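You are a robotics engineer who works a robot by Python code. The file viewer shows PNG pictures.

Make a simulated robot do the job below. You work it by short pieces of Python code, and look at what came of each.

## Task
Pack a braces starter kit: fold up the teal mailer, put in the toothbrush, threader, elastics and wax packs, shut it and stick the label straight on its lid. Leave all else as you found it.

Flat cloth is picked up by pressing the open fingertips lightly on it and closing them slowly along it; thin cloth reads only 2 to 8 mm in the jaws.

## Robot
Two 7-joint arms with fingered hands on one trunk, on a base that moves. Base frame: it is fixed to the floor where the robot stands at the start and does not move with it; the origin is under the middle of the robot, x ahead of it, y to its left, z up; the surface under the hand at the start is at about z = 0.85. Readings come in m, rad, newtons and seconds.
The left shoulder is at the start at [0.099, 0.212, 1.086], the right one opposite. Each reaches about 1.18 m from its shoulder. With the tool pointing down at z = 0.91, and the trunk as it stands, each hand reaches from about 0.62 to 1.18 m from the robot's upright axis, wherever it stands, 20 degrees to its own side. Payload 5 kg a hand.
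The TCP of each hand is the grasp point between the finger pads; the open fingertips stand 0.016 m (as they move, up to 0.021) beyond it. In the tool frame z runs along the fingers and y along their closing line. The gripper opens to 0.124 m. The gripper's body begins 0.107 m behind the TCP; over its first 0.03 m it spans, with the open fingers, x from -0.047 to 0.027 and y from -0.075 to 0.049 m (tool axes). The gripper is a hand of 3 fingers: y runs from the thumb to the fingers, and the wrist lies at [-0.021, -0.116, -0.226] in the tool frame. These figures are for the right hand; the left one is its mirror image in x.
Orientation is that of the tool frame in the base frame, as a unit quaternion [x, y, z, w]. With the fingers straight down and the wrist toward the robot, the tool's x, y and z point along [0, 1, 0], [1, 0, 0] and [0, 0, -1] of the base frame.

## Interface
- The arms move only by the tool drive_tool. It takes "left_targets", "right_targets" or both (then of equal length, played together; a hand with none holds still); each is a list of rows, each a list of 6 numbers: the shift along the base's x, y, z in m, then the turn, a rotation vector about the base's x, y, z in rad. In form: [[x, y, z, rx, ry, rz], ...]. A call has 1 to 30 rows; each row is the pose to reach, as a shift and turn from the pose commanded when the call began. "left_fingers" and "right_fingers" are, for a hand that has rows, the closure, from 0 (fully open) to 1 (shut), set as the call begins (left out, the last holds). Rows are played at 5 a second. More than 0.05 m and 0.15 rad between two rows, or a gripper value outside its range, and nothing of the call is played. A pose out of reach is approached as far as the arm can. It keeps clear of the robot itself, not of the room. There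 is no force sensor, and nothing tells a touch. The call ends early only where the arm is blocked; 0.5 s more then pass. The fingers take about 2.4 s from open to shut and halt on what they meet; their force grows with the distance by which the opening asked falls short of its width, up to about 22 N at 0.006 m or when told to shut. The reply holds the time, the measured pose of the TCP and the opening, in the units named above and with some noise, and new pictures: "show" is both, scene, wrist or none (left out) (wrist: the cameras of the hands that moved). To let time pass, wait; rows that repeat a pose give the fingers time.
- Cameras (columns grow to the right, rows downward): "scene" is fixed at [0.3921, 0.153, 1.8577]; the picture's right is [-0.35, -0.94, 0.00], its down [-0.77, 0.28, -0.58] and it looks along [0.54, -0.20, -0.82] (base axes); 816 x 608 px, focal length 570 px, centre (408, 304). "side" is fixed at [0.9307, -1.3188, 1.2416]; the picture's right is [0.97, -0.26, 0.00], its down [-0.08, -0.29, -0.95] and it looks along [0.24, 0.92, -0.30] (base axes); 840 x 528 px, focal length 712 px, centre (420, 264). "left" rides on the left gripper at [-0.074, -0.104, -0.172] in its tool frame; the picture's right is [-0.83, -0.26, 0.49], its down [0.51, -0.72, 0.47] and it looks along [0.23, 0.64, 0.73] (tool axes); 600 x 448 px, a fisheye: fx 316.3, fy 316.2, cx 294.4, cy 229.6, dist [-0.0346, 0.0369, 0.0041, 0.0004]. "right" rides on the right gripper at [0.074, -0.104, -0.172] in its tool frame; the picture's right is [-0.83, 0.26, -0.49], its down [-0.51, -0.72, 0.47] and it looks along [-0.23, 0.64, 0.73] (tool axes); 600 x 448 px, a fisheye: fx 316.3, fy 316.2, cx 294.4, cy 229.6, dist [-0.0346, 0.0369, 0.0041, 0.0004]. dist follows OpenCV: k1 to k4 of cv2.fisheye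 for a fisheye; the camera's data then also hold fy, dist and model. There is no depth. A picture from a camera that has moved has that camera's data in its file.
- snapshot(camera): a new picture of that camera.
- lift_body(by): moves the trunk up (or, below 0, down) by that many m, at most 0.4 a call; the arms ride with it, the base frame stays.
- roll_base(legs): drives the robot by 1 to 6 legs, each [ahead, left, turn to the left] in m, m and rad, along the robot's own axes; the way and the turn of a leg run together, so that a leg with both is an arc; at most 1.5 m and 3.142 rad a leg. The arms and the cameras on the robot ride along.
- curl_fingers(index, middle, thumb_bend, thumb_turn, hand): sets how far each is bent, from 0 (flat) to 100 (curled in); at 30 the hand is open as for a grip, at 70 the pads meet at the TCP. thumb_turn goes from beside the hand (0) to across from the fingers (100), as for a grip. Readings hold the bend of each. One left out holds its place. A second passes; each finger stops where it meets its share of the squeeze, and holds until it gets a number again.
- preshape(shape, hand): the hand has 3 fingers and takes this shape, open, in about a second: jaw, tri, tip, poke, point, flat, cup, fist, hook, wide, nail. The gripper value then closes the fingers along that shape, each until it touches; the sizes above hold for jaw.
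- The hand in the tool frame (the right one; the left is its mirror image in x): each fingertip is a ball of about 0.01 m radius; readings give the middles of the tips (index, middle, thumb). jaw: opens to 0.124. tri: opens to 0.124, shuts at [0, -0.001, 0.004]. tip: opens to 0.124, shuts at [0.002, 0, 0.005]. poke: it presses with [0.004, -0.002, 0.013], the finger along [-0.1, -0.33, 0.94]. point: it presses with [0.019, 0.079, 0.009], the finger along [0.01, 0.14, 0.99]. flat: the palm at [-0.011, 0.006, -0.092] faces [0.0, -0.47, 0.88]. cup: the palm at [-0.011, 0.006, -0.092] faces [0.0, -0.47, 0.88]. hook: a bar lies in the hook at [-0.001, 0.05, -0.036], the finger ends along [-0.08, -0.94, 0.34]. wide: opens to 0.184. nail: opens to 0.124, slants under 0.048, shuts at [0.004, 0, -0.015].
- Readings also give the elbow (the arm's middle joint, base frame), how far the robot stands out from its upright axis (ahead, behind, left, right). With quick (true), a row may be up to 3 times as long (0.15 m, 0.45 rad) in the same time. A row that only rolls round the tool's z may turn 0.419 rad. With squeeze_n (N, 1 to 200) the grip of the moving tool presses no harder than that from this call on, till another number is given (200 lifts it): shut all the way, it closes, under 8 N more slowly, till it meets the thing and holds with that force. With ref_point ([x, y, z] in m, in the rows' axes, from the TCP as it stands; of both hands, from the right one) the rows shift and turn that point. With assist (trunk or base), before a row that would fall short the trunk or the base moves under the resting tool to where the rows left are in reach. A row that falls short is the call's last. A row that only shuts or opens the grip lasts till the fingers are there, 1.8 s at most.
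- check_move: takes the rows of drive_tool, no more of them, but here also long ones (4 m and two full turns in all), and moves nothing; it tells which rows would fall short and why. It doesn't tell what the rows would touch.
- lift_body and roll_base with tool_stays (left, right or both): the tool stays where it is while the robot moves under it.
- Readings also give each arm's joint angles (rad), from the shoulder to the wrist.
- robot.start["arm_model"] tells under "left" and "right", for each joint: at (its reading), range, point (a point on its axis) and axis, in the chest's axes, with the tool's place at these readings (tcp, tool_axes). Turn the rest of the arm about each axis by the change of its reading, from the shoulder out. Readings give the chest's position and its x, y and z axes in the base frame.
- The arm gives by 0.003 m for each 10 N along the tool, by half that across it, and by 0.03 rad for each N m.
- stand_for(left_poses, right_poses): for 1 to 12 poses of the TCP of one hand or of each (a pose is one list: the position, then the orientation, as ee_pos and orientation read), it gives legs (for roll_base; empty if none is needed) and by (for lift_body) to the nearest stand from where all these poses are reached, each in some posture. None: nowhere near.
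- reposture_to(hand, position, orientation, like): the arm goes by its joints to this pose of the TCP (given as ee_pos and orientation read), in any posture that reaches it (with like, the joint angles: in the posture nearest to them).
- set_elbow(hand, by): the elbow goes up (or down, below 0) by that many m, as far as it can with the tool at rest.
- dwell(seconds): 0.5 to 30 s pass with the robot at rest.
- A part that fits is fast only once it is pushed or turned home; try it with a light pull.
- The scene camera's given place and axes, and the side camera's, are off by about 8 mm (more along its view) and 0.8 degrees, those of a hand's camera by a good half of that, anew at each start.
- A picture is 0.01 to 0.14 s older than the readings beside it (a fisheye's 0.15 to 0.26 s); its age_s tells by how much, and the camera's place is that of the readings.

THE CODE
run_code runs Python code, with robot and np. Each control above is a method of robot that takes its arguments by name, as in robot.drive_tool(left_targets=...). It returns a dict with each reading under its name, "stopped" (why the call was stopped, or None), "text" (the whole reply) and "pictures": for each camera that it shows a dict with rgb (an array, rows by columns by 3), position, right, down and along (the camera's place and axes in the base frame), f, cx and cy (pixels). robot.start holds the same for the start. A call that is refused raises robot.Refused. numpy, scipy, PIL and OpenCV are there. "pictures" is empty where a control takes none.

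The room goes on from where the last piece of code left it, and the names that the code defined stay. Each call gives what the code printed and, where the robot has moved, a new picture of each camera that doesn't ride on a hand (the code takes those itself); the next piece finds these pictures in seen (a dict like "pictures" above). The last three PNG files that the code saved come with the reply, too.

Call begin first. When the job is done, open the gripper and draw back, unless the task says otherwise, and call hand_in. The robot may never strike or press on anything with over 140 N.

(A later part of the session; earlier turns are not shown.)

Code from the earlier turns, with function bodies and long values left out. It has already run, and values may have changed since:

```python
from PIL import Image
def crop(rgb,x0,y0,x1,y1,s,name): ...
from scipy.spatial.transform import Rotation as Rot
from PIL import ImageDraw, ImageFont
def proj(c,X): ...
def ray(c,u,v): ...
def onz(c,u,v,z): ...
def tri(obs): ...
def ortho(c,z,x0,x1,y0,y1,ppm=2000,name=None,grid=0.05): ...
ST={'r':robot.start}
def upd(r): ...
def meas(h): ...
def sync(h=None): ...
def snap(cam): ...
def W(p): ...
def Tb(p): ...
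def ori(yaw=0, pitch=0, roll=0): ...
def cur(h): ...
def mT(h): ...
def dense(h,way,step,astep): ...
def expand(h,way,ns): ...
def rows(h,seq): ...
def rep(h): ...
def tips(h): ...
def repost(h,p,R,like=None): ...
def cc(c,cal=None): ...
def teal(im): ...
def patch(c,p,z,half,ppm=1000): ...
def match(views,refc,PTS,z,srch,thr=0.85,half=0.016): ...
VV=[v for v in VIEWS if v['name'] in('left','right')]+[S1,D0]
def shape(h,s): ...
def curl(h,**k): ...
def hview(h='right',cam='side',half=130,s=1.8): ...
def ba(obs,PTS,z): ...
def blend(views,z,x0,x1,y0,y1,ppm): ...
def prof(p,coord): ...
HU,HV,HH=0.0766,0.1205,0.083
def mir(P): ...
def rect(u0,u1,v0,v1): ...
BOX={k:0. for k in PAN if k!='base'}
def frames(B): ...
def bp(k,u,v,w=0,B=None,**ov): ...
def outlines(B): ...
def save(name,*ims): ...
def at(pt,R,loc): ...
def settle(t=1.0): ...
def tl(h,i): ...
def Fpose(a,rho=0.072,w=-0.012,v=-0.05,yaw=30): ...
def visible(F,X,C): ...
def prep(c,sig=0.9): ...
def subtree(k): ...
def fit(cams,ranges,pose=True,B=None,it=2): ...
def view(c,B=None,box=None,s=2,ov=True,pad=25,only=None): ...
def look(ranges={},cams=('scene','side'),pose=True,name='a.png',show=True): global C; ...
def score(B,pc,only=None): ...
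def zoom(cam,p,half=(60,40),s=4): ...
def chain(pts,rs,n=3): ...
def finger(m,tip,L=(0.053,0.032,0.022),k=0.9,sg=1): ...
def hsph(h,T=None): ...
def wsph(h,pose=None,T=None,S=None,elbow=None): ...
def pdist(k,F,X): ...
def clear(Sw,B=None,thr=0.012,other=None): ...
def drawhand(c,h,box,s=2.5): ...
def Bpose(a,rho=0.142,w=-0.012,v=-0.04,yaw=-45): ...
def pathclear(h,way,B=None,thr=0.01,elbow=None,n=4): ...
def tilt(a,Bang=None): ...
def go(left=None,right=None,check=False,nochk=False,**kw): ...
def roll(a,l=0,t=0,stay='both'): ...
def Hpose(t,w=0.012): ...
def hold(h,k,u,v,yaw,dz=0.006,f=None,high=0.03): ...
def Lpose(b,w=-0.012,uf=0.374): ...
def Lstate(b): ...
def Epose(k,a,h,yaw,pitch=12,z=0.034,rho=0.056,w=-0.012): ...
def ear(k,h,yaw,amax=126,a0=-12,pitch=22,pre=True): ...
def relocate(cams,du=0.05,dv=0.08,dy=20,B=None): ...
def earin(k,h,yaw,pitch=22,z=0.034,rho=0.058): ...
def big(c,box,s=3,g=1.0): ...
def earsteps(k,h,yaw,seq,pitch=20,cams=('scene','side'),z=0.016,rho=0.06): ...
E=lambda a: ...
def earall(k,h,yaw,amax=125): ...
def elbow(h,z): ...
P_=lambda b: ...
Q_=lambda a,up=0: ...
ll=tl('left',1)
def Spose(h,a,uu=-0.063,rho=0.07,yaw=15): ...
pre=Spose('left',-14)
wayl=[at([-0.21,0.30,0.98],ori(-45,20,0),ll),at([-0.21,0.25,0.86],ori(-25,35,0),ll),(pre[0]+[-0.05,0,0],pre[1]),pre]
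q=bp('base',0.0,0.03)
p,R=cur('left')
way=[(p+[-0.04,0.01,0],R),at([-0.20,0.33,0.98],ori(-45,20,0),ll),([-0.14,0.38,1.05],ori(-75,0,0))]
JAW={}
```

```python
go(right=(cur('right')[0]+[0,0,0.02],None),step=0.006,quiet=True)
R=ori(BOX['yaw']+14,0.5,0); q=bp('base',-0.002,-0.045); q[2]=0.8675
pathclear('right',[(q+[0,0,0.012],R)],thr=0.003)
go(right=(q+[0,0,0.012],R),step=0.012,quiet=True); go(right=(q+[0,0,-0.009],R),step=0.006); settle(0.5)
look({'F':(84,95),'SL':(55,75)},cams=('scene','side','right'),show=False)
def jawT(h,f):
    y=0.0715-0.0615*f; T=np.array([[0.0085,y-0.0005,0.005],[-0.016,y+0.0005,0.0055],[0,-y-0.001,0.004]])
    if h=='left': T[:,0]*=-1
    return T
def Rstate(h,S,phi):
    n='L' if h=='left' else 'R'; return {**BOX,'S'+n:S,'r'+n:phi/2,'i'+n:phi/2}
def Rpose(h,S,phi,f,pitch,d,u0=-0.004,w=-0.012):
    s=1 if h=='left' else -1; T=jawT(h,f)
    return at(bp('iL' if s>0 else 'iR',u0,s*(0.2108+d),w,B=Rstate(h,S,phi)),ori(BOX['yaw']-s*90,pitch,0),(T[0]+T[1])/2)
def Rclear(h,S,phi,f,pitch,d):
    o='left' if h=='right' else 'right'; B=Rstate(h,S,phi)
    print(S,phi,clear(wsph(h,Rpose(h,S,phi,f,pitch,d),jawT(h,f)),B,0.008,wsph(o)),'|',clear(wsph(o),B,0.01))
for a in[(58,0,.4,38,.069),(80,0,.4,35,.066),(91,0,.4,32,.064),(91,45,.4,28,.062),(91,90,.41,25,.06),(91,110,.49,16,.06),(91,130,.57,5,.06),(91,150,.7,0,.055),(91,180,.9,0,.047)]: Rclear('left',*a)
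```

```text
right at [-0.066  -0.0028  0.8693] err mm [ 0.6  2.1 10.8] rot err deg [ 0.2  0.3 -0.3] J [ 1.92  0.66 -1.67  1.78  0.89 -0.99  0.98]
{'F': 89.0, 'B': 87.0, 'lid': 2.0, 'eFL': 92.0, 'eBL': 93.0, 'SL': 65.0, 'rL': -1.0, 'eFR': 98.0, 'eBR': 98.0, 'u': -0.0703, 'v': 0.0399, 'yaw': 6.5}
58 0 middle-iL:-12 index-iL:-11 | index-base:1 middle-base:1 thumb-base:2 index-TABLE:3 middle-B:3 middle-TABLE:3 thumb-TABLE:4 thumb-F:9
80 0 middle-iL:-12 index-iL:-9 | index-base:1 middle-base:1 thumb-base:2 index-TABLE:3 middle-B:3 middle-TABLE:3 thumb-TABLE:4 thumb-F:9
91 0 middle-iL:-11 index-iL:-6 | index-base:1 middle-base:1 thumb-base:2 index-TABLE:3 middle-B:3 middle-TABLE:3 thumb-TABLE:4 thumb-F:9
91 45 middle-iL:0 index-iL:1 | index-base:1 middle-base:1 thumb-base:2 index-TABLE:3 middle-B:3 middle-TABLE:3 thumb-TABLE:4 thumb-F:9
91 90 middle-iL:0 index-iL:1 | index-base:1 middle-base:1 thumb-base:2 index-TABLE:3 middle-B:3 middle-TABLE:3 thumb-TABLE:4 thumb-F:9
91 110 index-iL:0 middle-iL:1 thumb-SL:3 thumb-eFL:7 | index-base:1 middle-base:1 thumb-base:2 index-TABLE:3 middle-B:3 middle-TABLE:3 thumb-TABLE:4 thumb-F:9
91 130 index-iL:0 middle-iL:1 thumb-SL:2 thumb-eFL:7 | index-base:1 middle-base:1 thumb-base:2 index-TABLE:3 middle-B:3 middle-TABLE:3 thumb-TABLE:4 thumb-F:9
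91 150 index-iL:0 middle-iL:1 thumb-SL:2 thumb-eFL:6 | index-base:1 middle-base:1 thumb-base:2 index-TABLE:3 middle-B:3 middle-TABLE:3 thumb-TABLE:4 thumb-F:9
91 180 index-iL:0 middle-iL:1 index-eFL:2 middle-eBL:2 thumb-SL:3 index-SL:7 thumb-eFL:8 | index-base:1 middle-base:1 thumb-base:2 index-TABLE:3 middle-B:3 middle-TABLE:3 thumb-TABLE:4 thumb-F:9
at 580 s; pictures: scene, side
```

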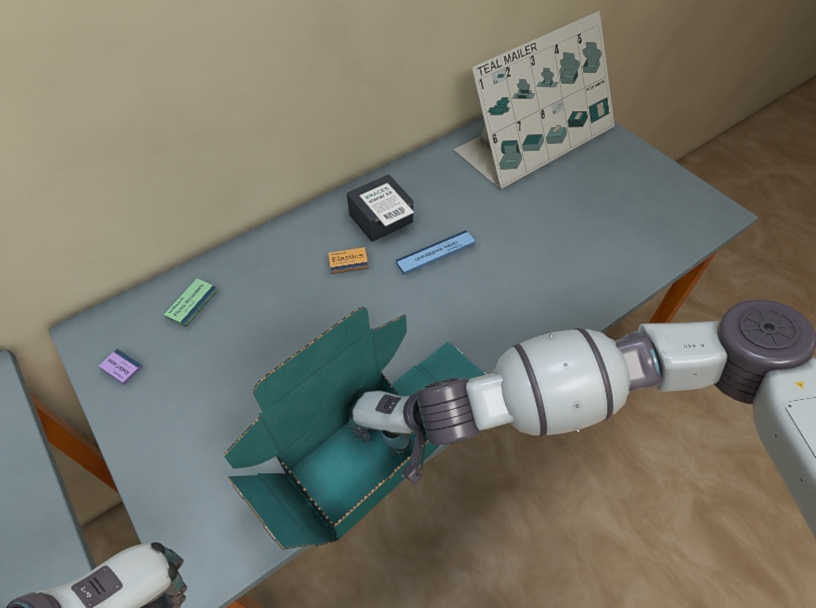

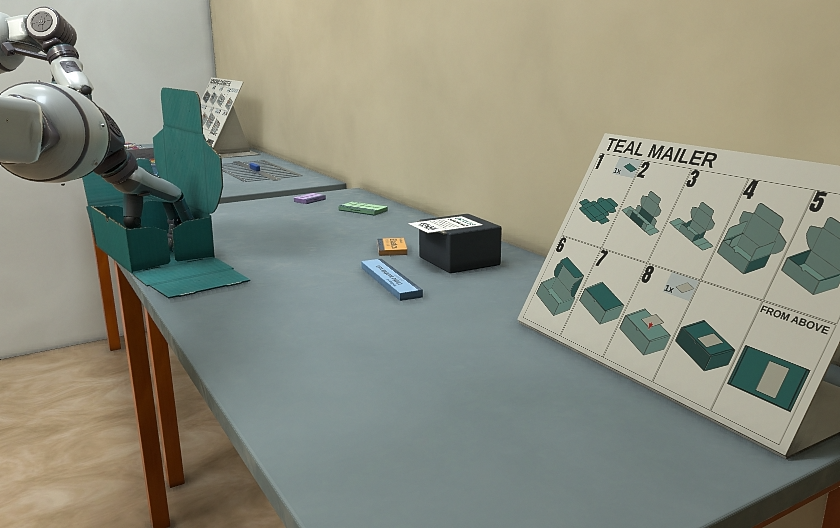

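```python
def roll0(h):
    s=1 if h=='left' else -1; n='L' if s>0 else 'R'; T=jawT(h,.4)
    p,R=Rpose(h,BOX['S'+n]-8,0,.4,50,.066,w=-0.024)
    way=[(p+[0,s*0.04,0.03],R),(p,R)]
    for ps in way: print(clear(wsph(h,ps,T)))
    go(**{h:way,h[0]+'f':0.4},step=0.025); print(Tb(ST['r'][h+'_elbow']))
    way=[Rpose(h,S,0,.4,np.interp(S,[57,91],[50,44]),.066,w=np.interp(S,[57,91],[-0.022,-0.014])) for S in np.linspace(BOX['S'+n]-5,91,9)]
    go(**{h:way},step=0.01); settle(0.5)
    BOX['S'+n]=90; look({'S'+n:(80,95),'r'+n:(-5,20)},cams=('scene','left','right'),show=False)
    go(**{h:[Rpose(h,91,a,.4,np.interp(a,[0,45],[44,30]),.064) for a in range(5,46,5)]},step=0.01); settle(0.5)
    BOX.update(Rstate(h,91,45)); look({'S'+n:(80,100),'r'+n:(-5,60),'i'+n:(-5,60)},cams=('scene','left','right'))
roll0('left')
```

```text
left at [-0.1058  0.3003  0.938 ] err mm [1.4 3.  0.5] rot err deg [-0.1  0.   0.2] J [ 1.19  0.92 -0.7   1.36  2.59 -1.24 -1.55]
[-0.5539  0.6125  1.0118]
left at [-0.098   0.2075  0.9787] err mm [-1.   0.4 -1. ] rot err deg [-0.1  0.1 -0.1] J [ 1.26  0.85 -0.71  1.51  2.38 -1.1  -1.32]
{'F': 89.0, 'B': 87.0, 'lid': 2.0, 'eFL': 92.0, 'eBL': 93.0, 'SL': 88.0, 'rL': 8.0, 'eFR': 98.0, 'eBR': 98.0, 'u': -0.0695, 'v': 0.0409, 'yaw': 6.3}
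left at [-0.0887  0.1623  0.9766] err mm [1.9 1.3 0.7] rot err deg [-0.2 -0.3 -0.3] J [ 1.44  0.83 -0.88  1.56  2.14 -1.06 -1.09]
{'F': 89.0, 'B': 87.0, 'lid': 2.0, 'eFL': 92.0, 'eBL': 93.0, 'SL': 90.0, 'rL': 21.0, 'iL': 23.0, 'eFR': 98.0, 'eBR': 98.0, 'u': -0.0695, 'v': 0.0411, 'yaw': 6.2}
at 592 s; pictures: scene, side, a.png
```

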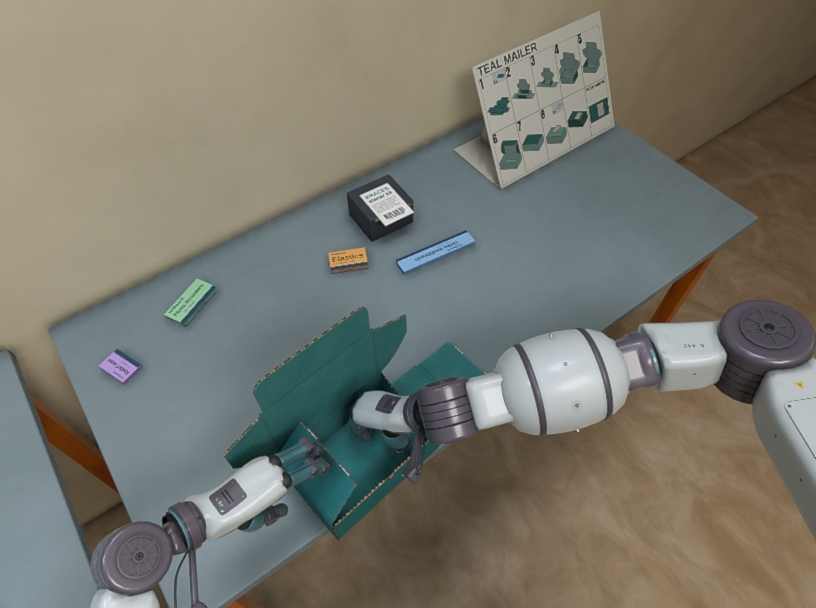

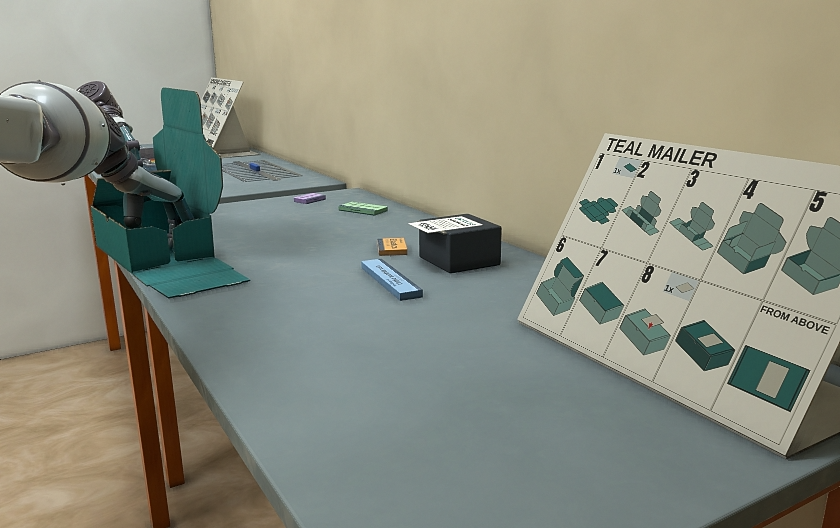

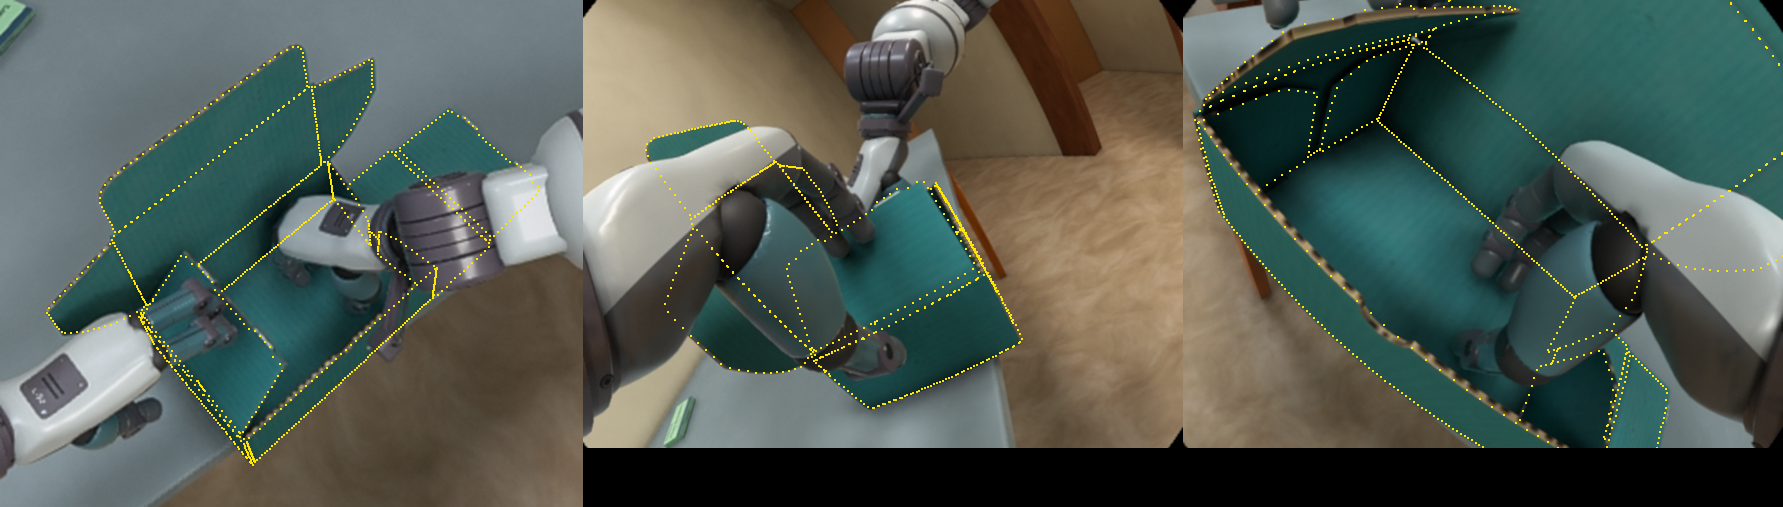

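```python
def rstep(h,phi0,phi1,f,pitch0,pitch1,d,cams=('scene','left','right'),show=False,S=91):
    n='L' if h=='left' else 'R'; m=max(2,int(abs(phi1-phi0)/4))
    go(**{h:[Rpose(h,S,a,f,np.interp(a,[phi0,phi1],[pitch0,pitch1]),d) for a in np.linspace(phi0,phi1,m+1)[1:]],h[0]+'f':f},step=0.01,quiet=True); settle(0.5)
    F=frames(BOX)['base']; print('phi',phi1,'err',np.round((mT(h)[0]-cur(h)[0])*1000,1),'tips(box)',np.round((tips(h)-F[1])@F[0],3).tolist())
    BOX.update(Rstate(h,90,phi1)); look({'S'+n:(75,98),'i'+n:(phi1/2-25,phi1/2+15)},cams=cams,show=show)
rstep('left',45,88,0.4,30,25,0.062)
rstep('left',88,100,0.46,25,20,0.06)
rstep('left',100,115,0.53,20,13,0.06)
rstep('left',115,130,0.6,13,5,0.06,show=True)
```

```text
phi 88 err [0.7 0.9 0.5] tips(box) [[-0.015, 0.053, 0.102], [0.009, 0.052, 0.102], [-0.006, 0.14, 0.062]]
{'F': 89.0, 'B': 87.0, 'lid': 2.0, 'eFL': 92.0, 'eBL': 93.0, 'SL': 90.0, 'rL': 44.0, 'iL': 47.0, 'eFR': 98.0, 'eBR': 98.0, 'u': -0.0695, 'v': 0.0406, 'yaw': 6.3}
phi 100 err [0.8 0.1 0.7] tips(box) [[-0.015, 0.052, 0.089], [0.008, 0.052, 0.089], [-0.007, 0.136, 0.061]]
{'F': 89.0, 'B': 87.0, 'lid': 2.0, 'eFL': 92.0, 'eBL': 93.0, 'SL': 90.0, 'rL': 50.0, 'iL': 49.0, 'eFR': 98.0, 'eBR': 98.0, 'u': -0.0693, 'v': 0.0405, 'yaw': 6.3}
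phi 115 err [1.6 1.1 0.5] tips(box) [[-0.014, 0.058, 0.071], [0.009, 0.057, 0.072], [-0.006, 0.13, 0.057]]
{'F': 89.0, 'B': 87.0, 'lid': 2.0, 'eFL': 92.0, 'eBL': 93.0, 'SL': 90.0, 'rL': 57.5, 'iL': 46.5, 'eFR': 98.0, 'eBR': 98.0, 'u': -0.07, 'v': 0.0402, 'yaw': 6.3}
phi 130 err [0.9 1.  0.9] tips(box) [[-0.014, 0.063, 0.057], [0.009, 0.061, 0.057], [-0.006, 0.13, 0.052]]
{'F': 89.0, 'B': 87.0, 'lid': 2.0, 'eFL': 92.0, 'eBL': 93.0, 'SL': 89.0, 'rL': 65.0, 'iL': 50.0, 'eFR': 98.0, 'eBR': 98.0, 'u': -0.0698, 'v': 0.0402, 'yaw': 6.3}
at 600 s; pictures: scene, side, a.png
```

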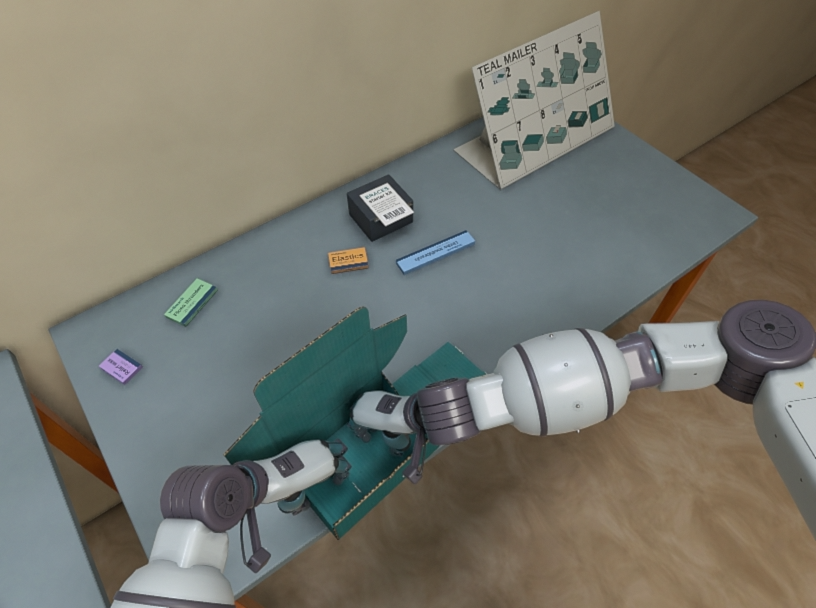

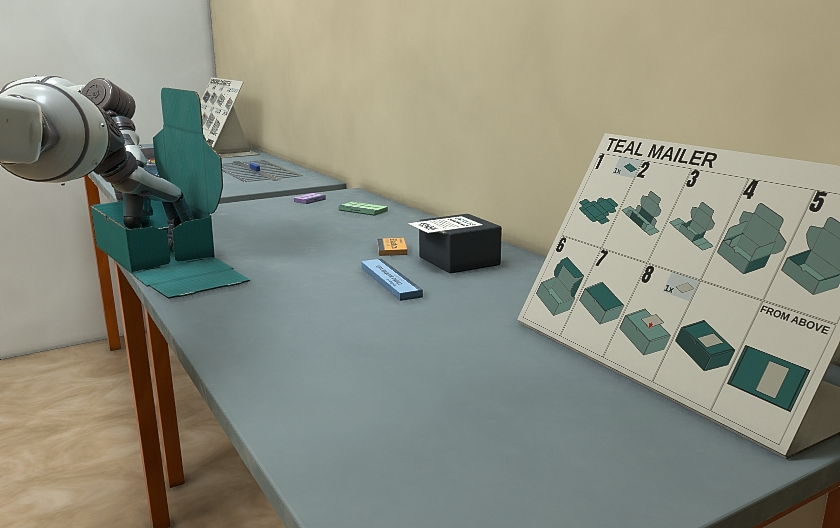

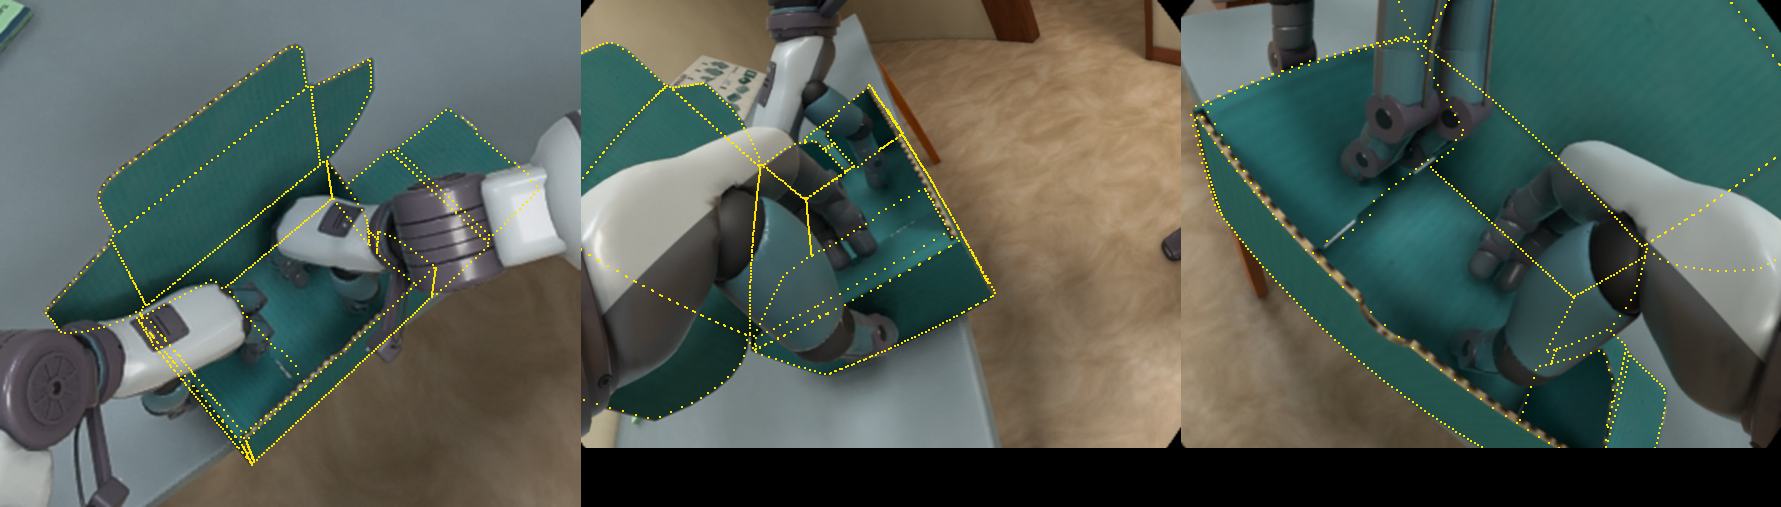

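```python
def rstep(h,phi0,phi1,f,pitch0,pitch1,d,S=91):
    n='L' if h=='left' else 'R'; m=max(2,int(abs(phi1-phi0)/4)); o='left' if h=='right' else 'right'
    go(**{h:[Rpose(h,S,a,f,np.interp(a,[phi0,phi1],[pitch0,pitch1]),d) for a in np.linspace(phi0,phi1,m+1)[1:]],h[0]+'f':f},step=0.01,quiet=True); settle(0.6)
    F=frames(BOX)['base']; print('phi',phi1,'err',np.round((mT(h)[0]-cur(h)[0])*1000,1),'tips(box)',np.round((tips(h)-F[1])@F[0],3).tolist())
    BOX.update(Rstate(h,90,phi1)); return snap(o)
ims=[]
for a in[(130,142,0.66,5,1,0.057),(142,154,0.74,1,0,0.054),(154,166,0.83,0,0,0.05)]:
    c=rstep('left',*a); ims.append(big(c,(0,0,280,280),1.7,1.6))
save('a.png',*ims); look(show=False)
```

```text
phi 142 err [ 1.8 -0.5  1.1] tips(box) [[-0.015, 0.068, 0.048], [0.009, 0.067, 0.049], [-0.006, 0.13, 0.049]]
phi 154 err [ 1.5  1.3 -1.1] tips(box) [[-0.015, 0.083, 0.041], [0.009, 0.083, 0.04], [-0.006, 0.129, 0.043]]
phi 166 err [1.7 1.2 2.1] tips(box) [[-0.015, 0.093, 0.041], [0.01, 0.091, 0.043], [-0.006, 0.131, 0.042]]
{'F': 89.0, 'B': 87.0, 'lid': 2.0, 'eFL': 92.0, 'eBL': 93.0, 'SL': 90.0, 'rL': 83.0, 'iL': 83.0, 'eFR': 98.0, 'eBR': 98.0, 'u': -0.0713, 'v': 0.0402, 'yaw': 6.5}
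at 605 s; pictures: scene, side, a.png
```

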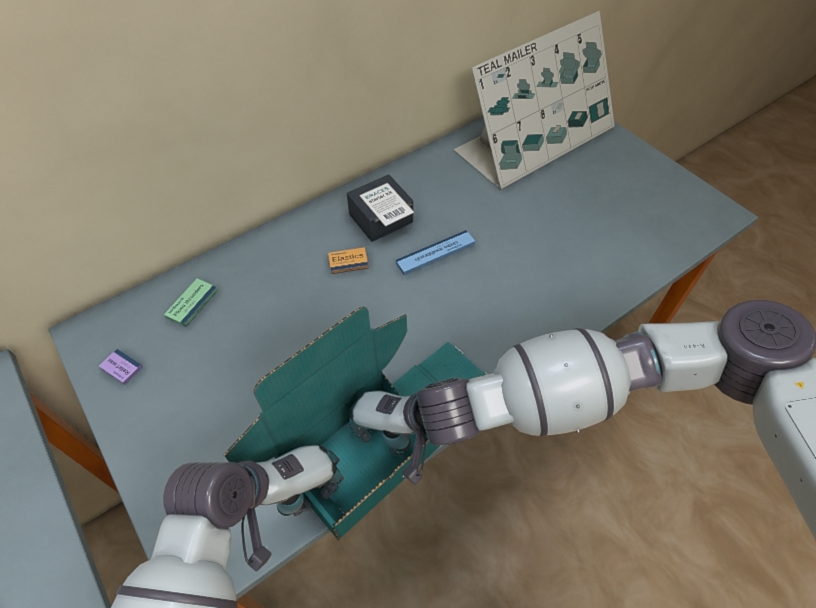

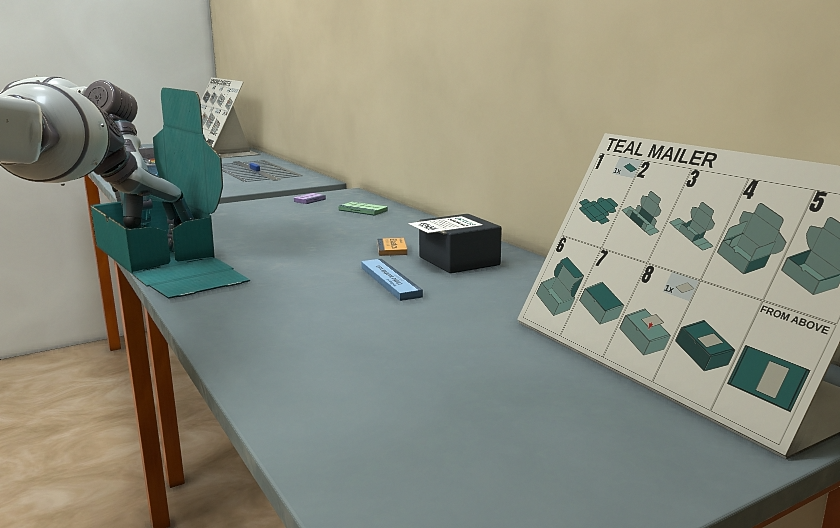

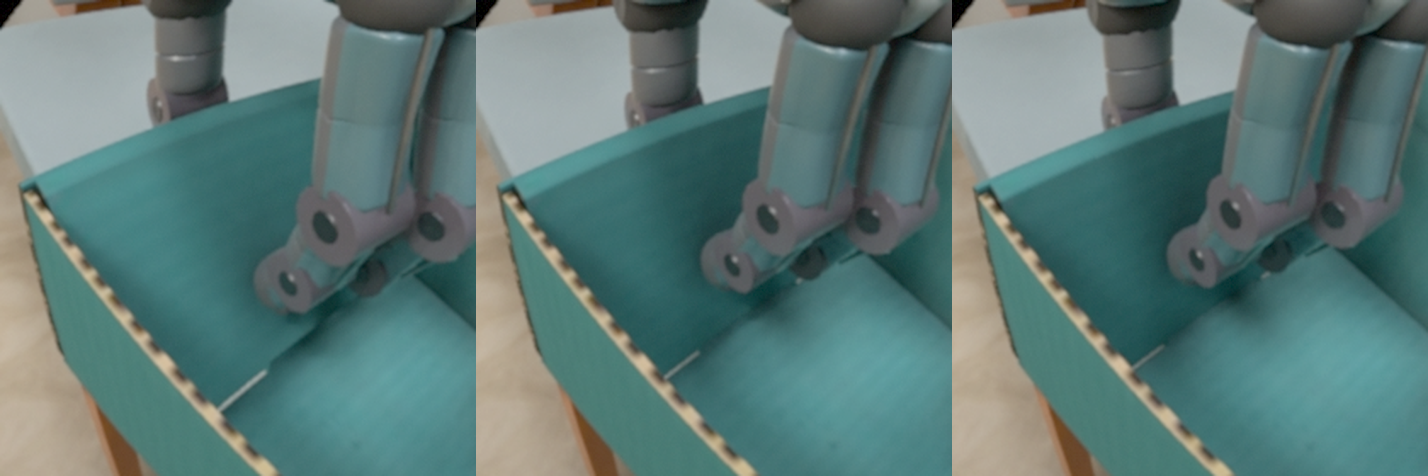

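```python
ims=[]
for a in[(166,174,0.89,0,0,0.049),(174,180,0.95,0,0,0.049)]:
    c=rstep('left',*a); ims.append(big(c,(0,0,280,280),1.7,1.6))
p=bp('base',-0.004,0.1165,0.038)
go(left=(p,ori(BOX['yaw']-90,0,0)),lf=1.0,step=0.004); settle(1.5)
F=frames(BOX)['base']; print(np.round((tips('left')-F[1])@F[0],4),ST['r']['left_finger_gap'])
ims.append(big(snap('right'),(0,0,280,280),1.7,1.6))
save('a.png',*ims); look(show=False)
```

```text
phi 174 err [ 3.  -0.4  3.7] tips(box) [[-0.013, 0.093, 0.041], [0.011, 0.092, 0.043], [-0.005, 0.129, 0.042]]
phi 180 err [ 2.6 -0.9  5.7] tips(box) [[-0.013, 0.094, 0.041], [0.009, 0.094, 0.042], [-0.006, 0.13, 0.042]]
left at [-0.0885  0.1519  0.8967] err mm [-0.1 -3.6  6.7] rot err deg [-0.6 -0.1 -0.2] J [ 1.66  0.75 -1.19  1.57  1.73 -1.17 -0.78]
[[-0.0124  0.0937  0.0409]
 [ 0.0106  0.0928  0.042 ]
 [-0.0048  0.1307  0.042 ]] 0.0226
{'F': 89.0, 'B': 87.0, 'lid': 2.0, 'eFL': 92.0, 'eBL': 93.0, 'SL': 90.0, 'rL': 90.0, 'iL': 90.0, 'eFR': 98.0, 'eBR': 98.0, 'u': -0.0716, 'v': 0.0414, 'yaw': 6.6}
at 610 s; pictures: scene, side, a.png
```

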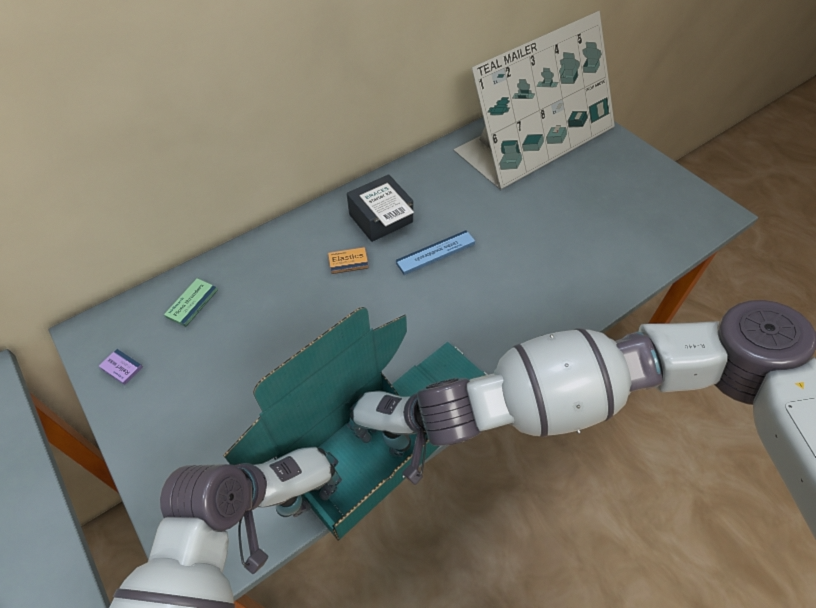

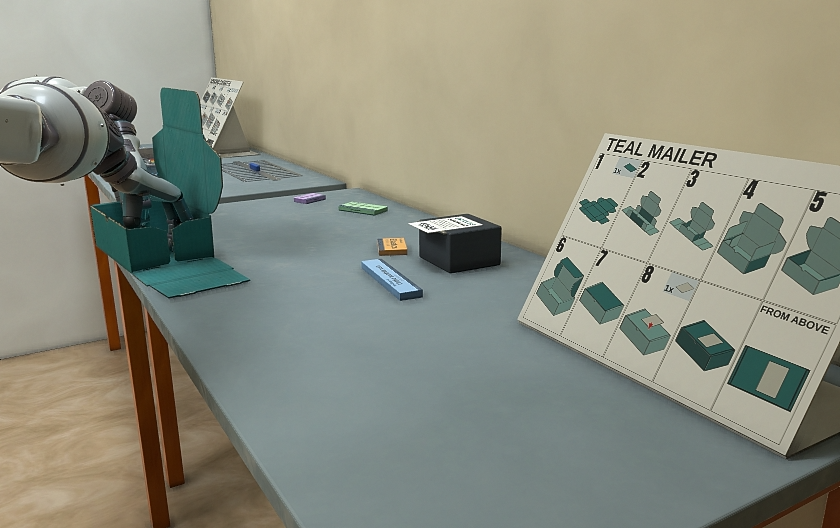

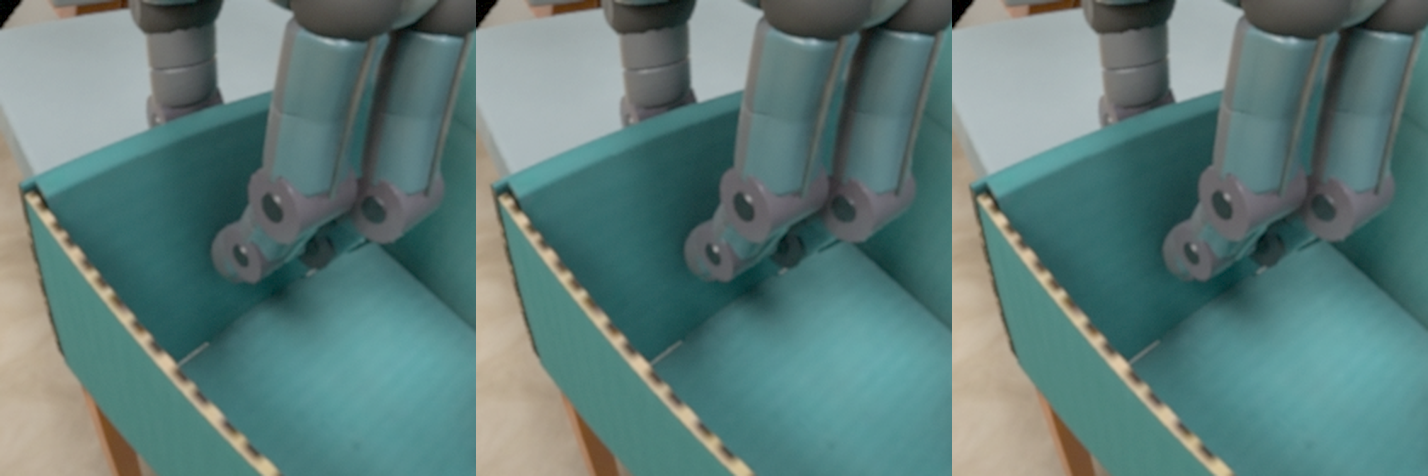

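```python
def boxtips(h):
    F=frames(BOX)['base']; print('err',np.round((mT(h)[0]-cur(h)[0])*1000,1),np.round((tips(h)-F[1])@F[0],4).tolist(),ST['r'][h+'_finger_gap'])
ims=[]
for z in(0.044,0.047,0.050):
    go(left=(bp('base',-0.004,0.1165,z),None),step=0.003,quiet=True); settle(0.8); boxtips('left')
    ims.append(big(snap('right'),(0,0,280,280),1.7,1.6))
save('a.png',*ims)
```

```text
err [-0.1 -4.3  0.9] [[-0.0125, 0.0931, 0.041], [0.0106, 0.0935, 0.042], [-0.0043, 0.1287, 0.0421]] 0.0206
err [-0.6 -2.4 -0.2] [[-0.0128, 0.095, 0.043], [0.0101, 0.094, 0.0443], [-0.0046, 0.1305, 0.044]] 0.0205
err [-0.4 -1.1 -4.5] [[-0.0125, 0.0963, 0.0416], [0.011, 0.0961, 0.0431], [-0.0043, 0.1318, 0.0427]] 0.0207
at 615 s; pictures: scene, side, a.png
```

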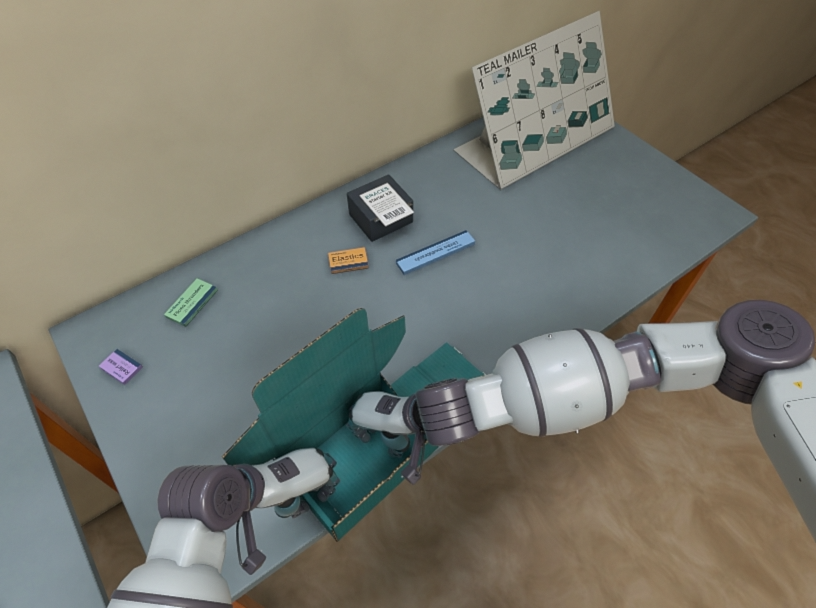

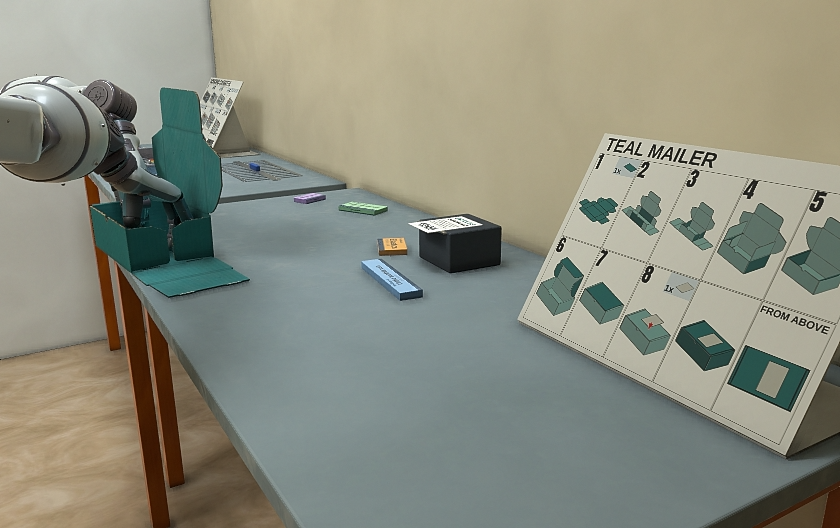

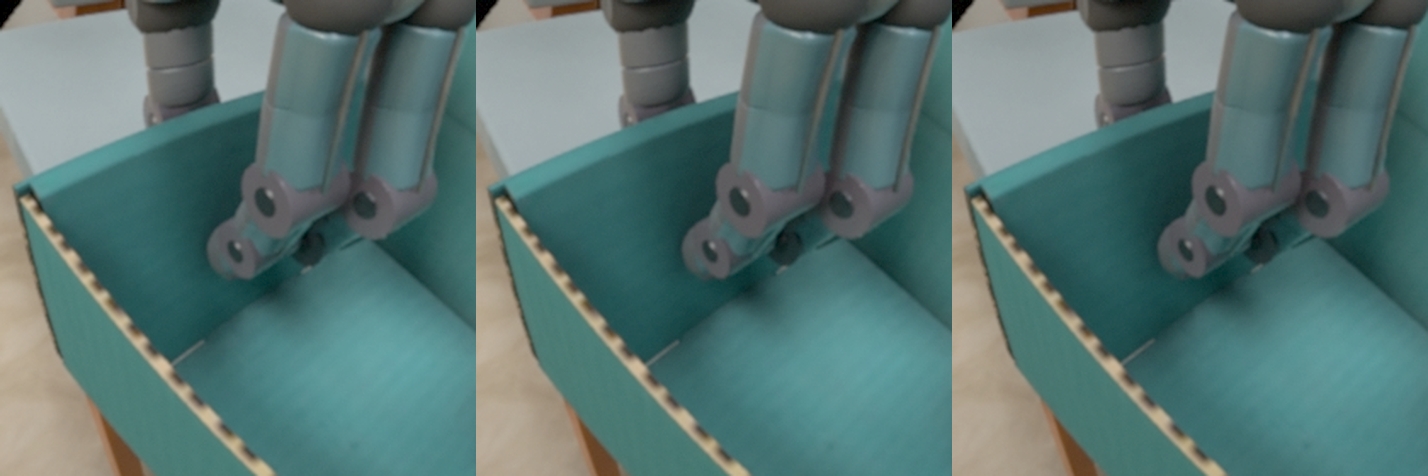

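```python
look(cams=('scene','side','left','right'),show=False)
def tobox(X):
    F=frames(BOX)['base']; return (np.asarray(X)-F[1])@F[0]
c=C['right']; print('tab end',tobox(onz(cc(c),119.0,200.3,0.8535)))
im=Image.fromarray(big(c,(70,120,230,240),6,1.7)); d=ImageDraw.Draw(im)
for v,col in((0.1135,(255,0,0)),(0.10,(255,255,0))):
    for u in(-0.053,-0.04,-0.027,0.027,0.04,0.053):
        a,b=(proj(cc(c),bp('base',u,v,0.0015))-[70,120]+0.5)*6; d.ellipse((a-2,b-2,a+2,b+2),fill=col)
save('a.png',np.array(im),big(C['left'],(230,180,440,420),3,1.5))
```

```text
{'F': 89.0, 'B': 87.0, 'lid': 2.0, 'eFL': 92.0, 'eBL': 93.0, 'SL': 90.0, 'rL': 90.0, 'iL': 90.0, 'eFR': 98.0, 'eBR': 98.0, 'u': -0.0704, 'v': 0.0435, 'yaw': 6.6}
tab end [-0.0278  0.0895  0.0015]
at 615 s; pictures: a.png
```

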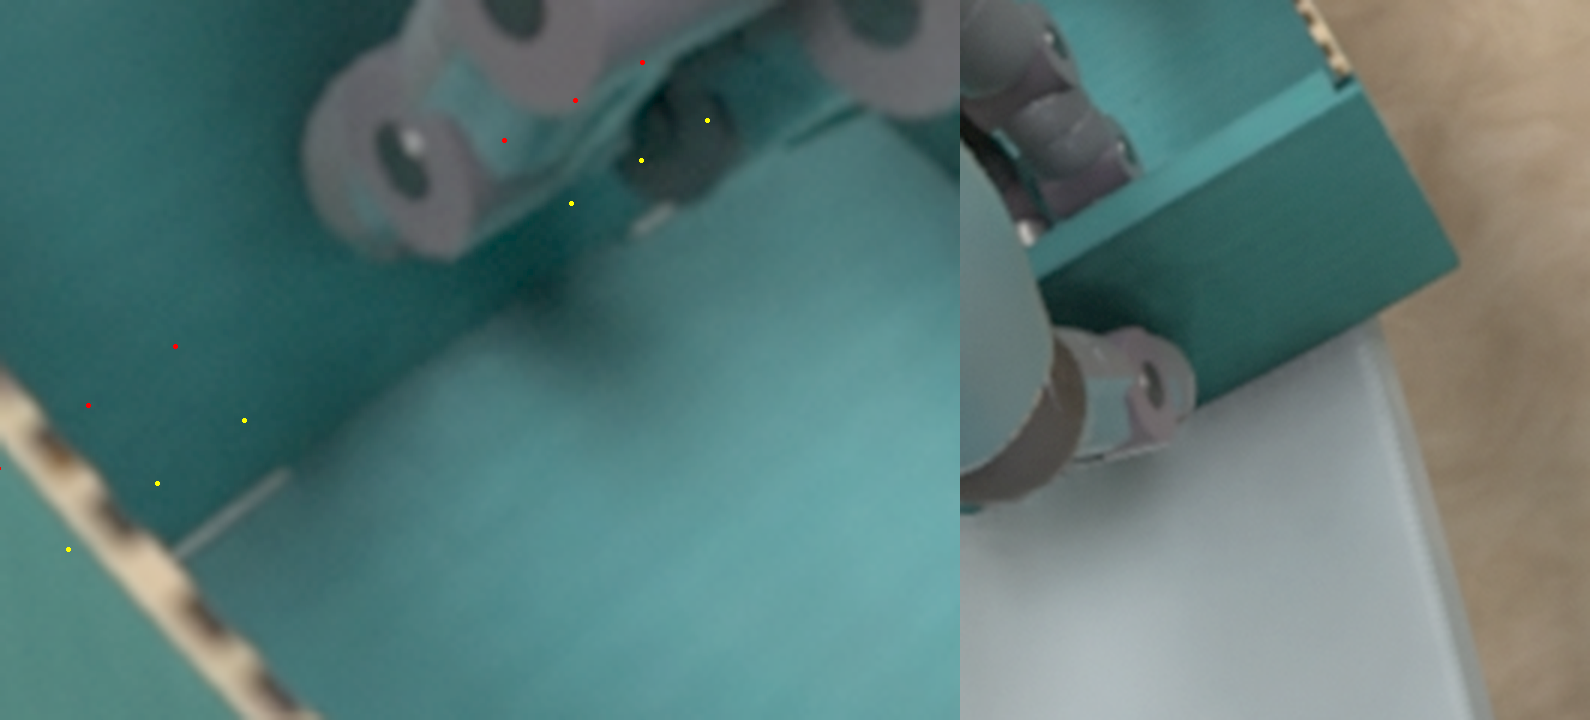

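```python
ims=[]
go(left=(bp('base',-0.004,0.110,0.045),None),lf=0.72,step=0.003,quiet=True); settle(0.8); boxtips('left'); ims.append(big(snap('right'),(0,60,260,280),1.8,1.6))
go(left=(bp('base',-0.004,0.108,0.021),None),step=0.004,quiet=True); settle(0.5); boxtips('left'); ims.append(big(snap('right'),(0,60,260,280),1.8,1.6))
go(left=(bp('base',-0.004,0.114,0.022),None),lf=1.0,step=0.002,quiet=True); settle(2); boxtips('left'); ims.append(big(snap('right'),(0,60,260,280),1.8,1.6))
save('a.png',*ims); print(ST['r']['left_bend'])
```

```text
err [ 1.3 -0.7 -0.9] [[-0.0123, 0.0829, 0.0391], [0.0123, 0.0803, 0.0393], [-0.0022, 0.1369, 0.04]] 0.0348
err [1.4 0.8 0.5] [[-0.0101, 0.081, 0.0169], [0.0132, 0.082, 0.0176], [-0.0019, 0.1364, 0.0174]] 0.0354
err [ 0.9  0.7 -2.2] [[-0.012, 0.0909, 0.0161], [0.0126, 0.0899, 0.016], [-0.0028, 0.127, 0.0169]] 0.0252
[62.0, 61.0, 65.0, 100.0]
at 623 s; pictures: scene, side, a.png
```

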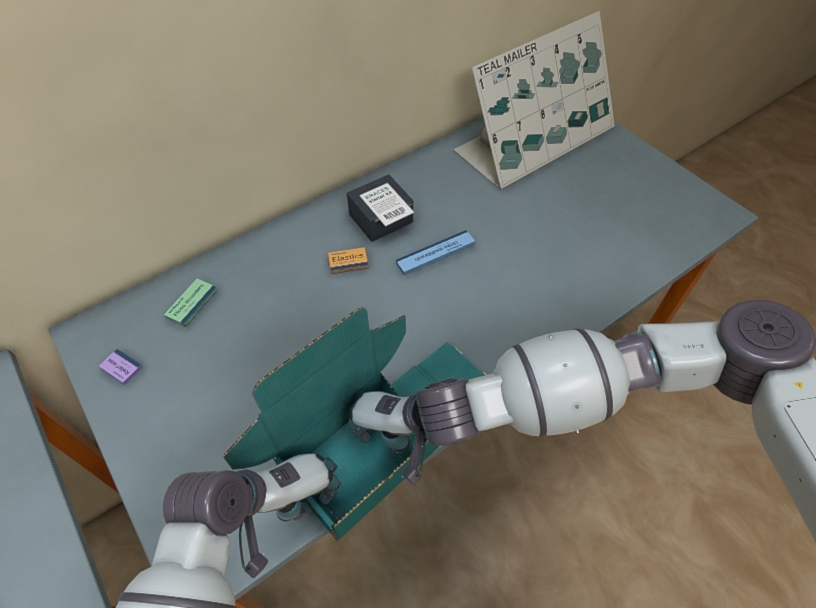

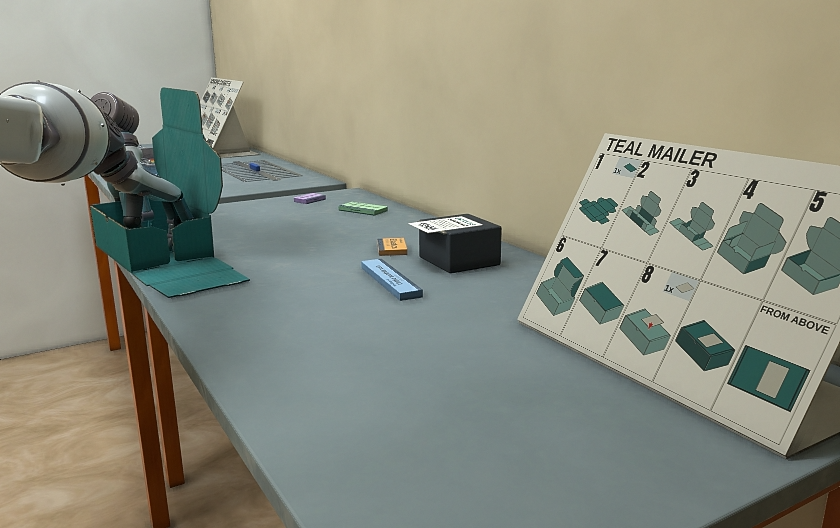

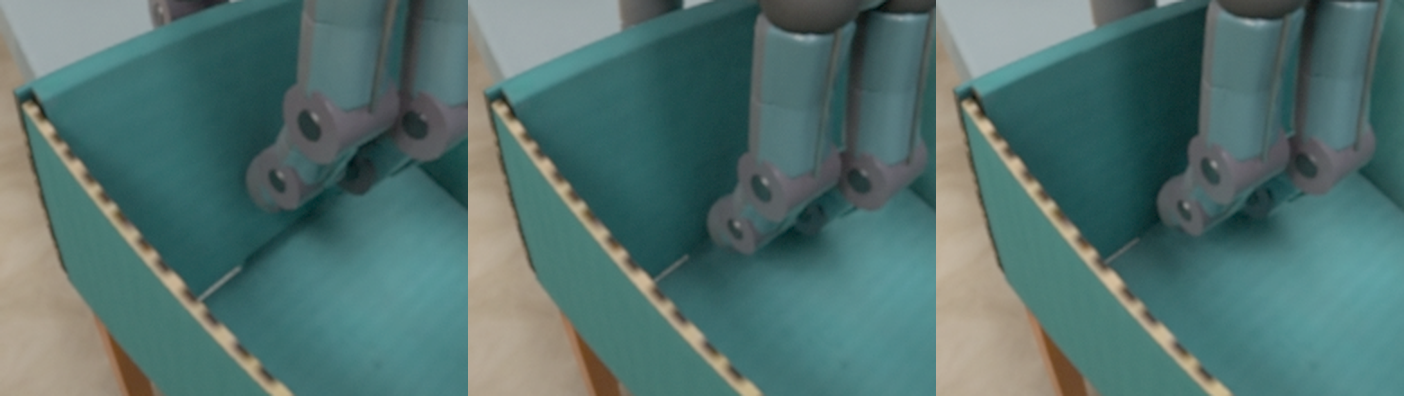

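```python
BOX.update(rL=90,iL=76)
look(cams=('scene','side','left','right'),show=False)
def zo(c,X,half=40,s=8,g=1.4,pts=()):
    k=cc(c); u,v=proj(k,X).round().astype(int); box=(u-half,v-half,u+half,v+half)
    im=Image.fromarray(big(c,box,s,g)); d=ImageDraw.Draw(im)
    for P_,col in pts:
        a,b=(proj(k,P_)-box[:2]+0.5)*s; d.ellipse((a-2,b-2,a+2,b+2),fill=col)
    print(c['name'],'crop origin',box[:2],'scale',s)
    return np.array(im)
pts=[(bp('rL',-0.073,0.2036),(255,0,0)),(bp('rL',-0.073,0.2108),(255,255,0)),(bp('F',-0.16,0.1173),(0,0,255))]
save('a.png',zo(C['right'],bp('rL',-0.06,0.2108),pts=pts),zo(C['left'],bp('rL',-0.06,0.2108),pts=pts))
```

```text
{'F': 89.0, 'B': 87.0, 'lid': 2.0, 'eFL': 92.0, 'eBL': 93.0, 'SL': 90.0, 'rL': 90.0, 'iL': 76.0, 'eFR': 98.0, 'eBR': 98.0, 'u': -0.0704, 'v': 0.0433, 'yaw': 6.4}
right crop origin (np.int64(10), np.int64(64)) scale 8
left crop origin (np.int64(276), np.int64(139)) scale 8
at 623 s; pictures: a.png
```

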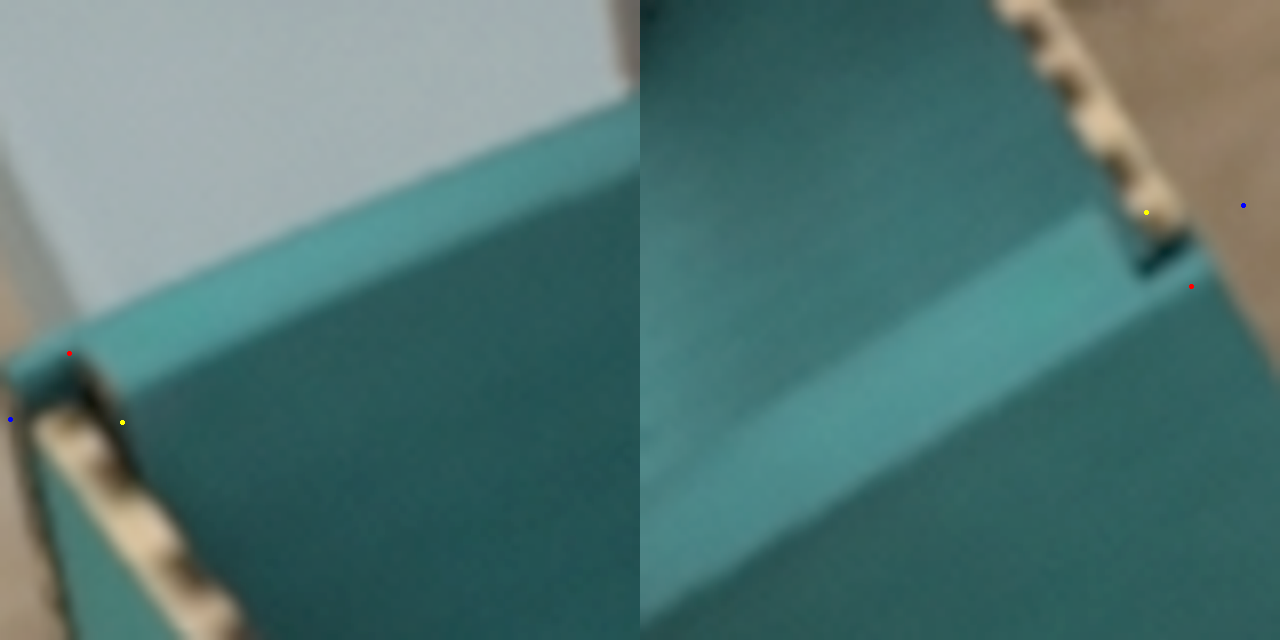

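```python
cs=[snap('right') for i in range(6)]
c=dict(cs[0]); c['rgb']=np.mean([x['rgb'] for x in cs],0).astype(np.uint8)
pts=[(bp('base',u,v,0.0015),col) for v,col in((0.1135,(255,0,0)),(0.10,(255,255,0)),(0.09,(0,0,255))) for u in(-0.027,0.0,0.027,0.07)]
a=zo(c,bp('base',0.0,0.095),half=70,s=5,g=1.9,pts=pts)
b=zo(VV[7],np.array([-0.04,-0.293,0.852]),half=35,s=10,g=1.2)
save('a.png',a,b)
```

```text
right crop origin (np.int64(74), np.int64(107)) scale 5
right crop origin (np.int64(211), np.int64(381)) scale 10
at 623 s; pictures: a.png
```

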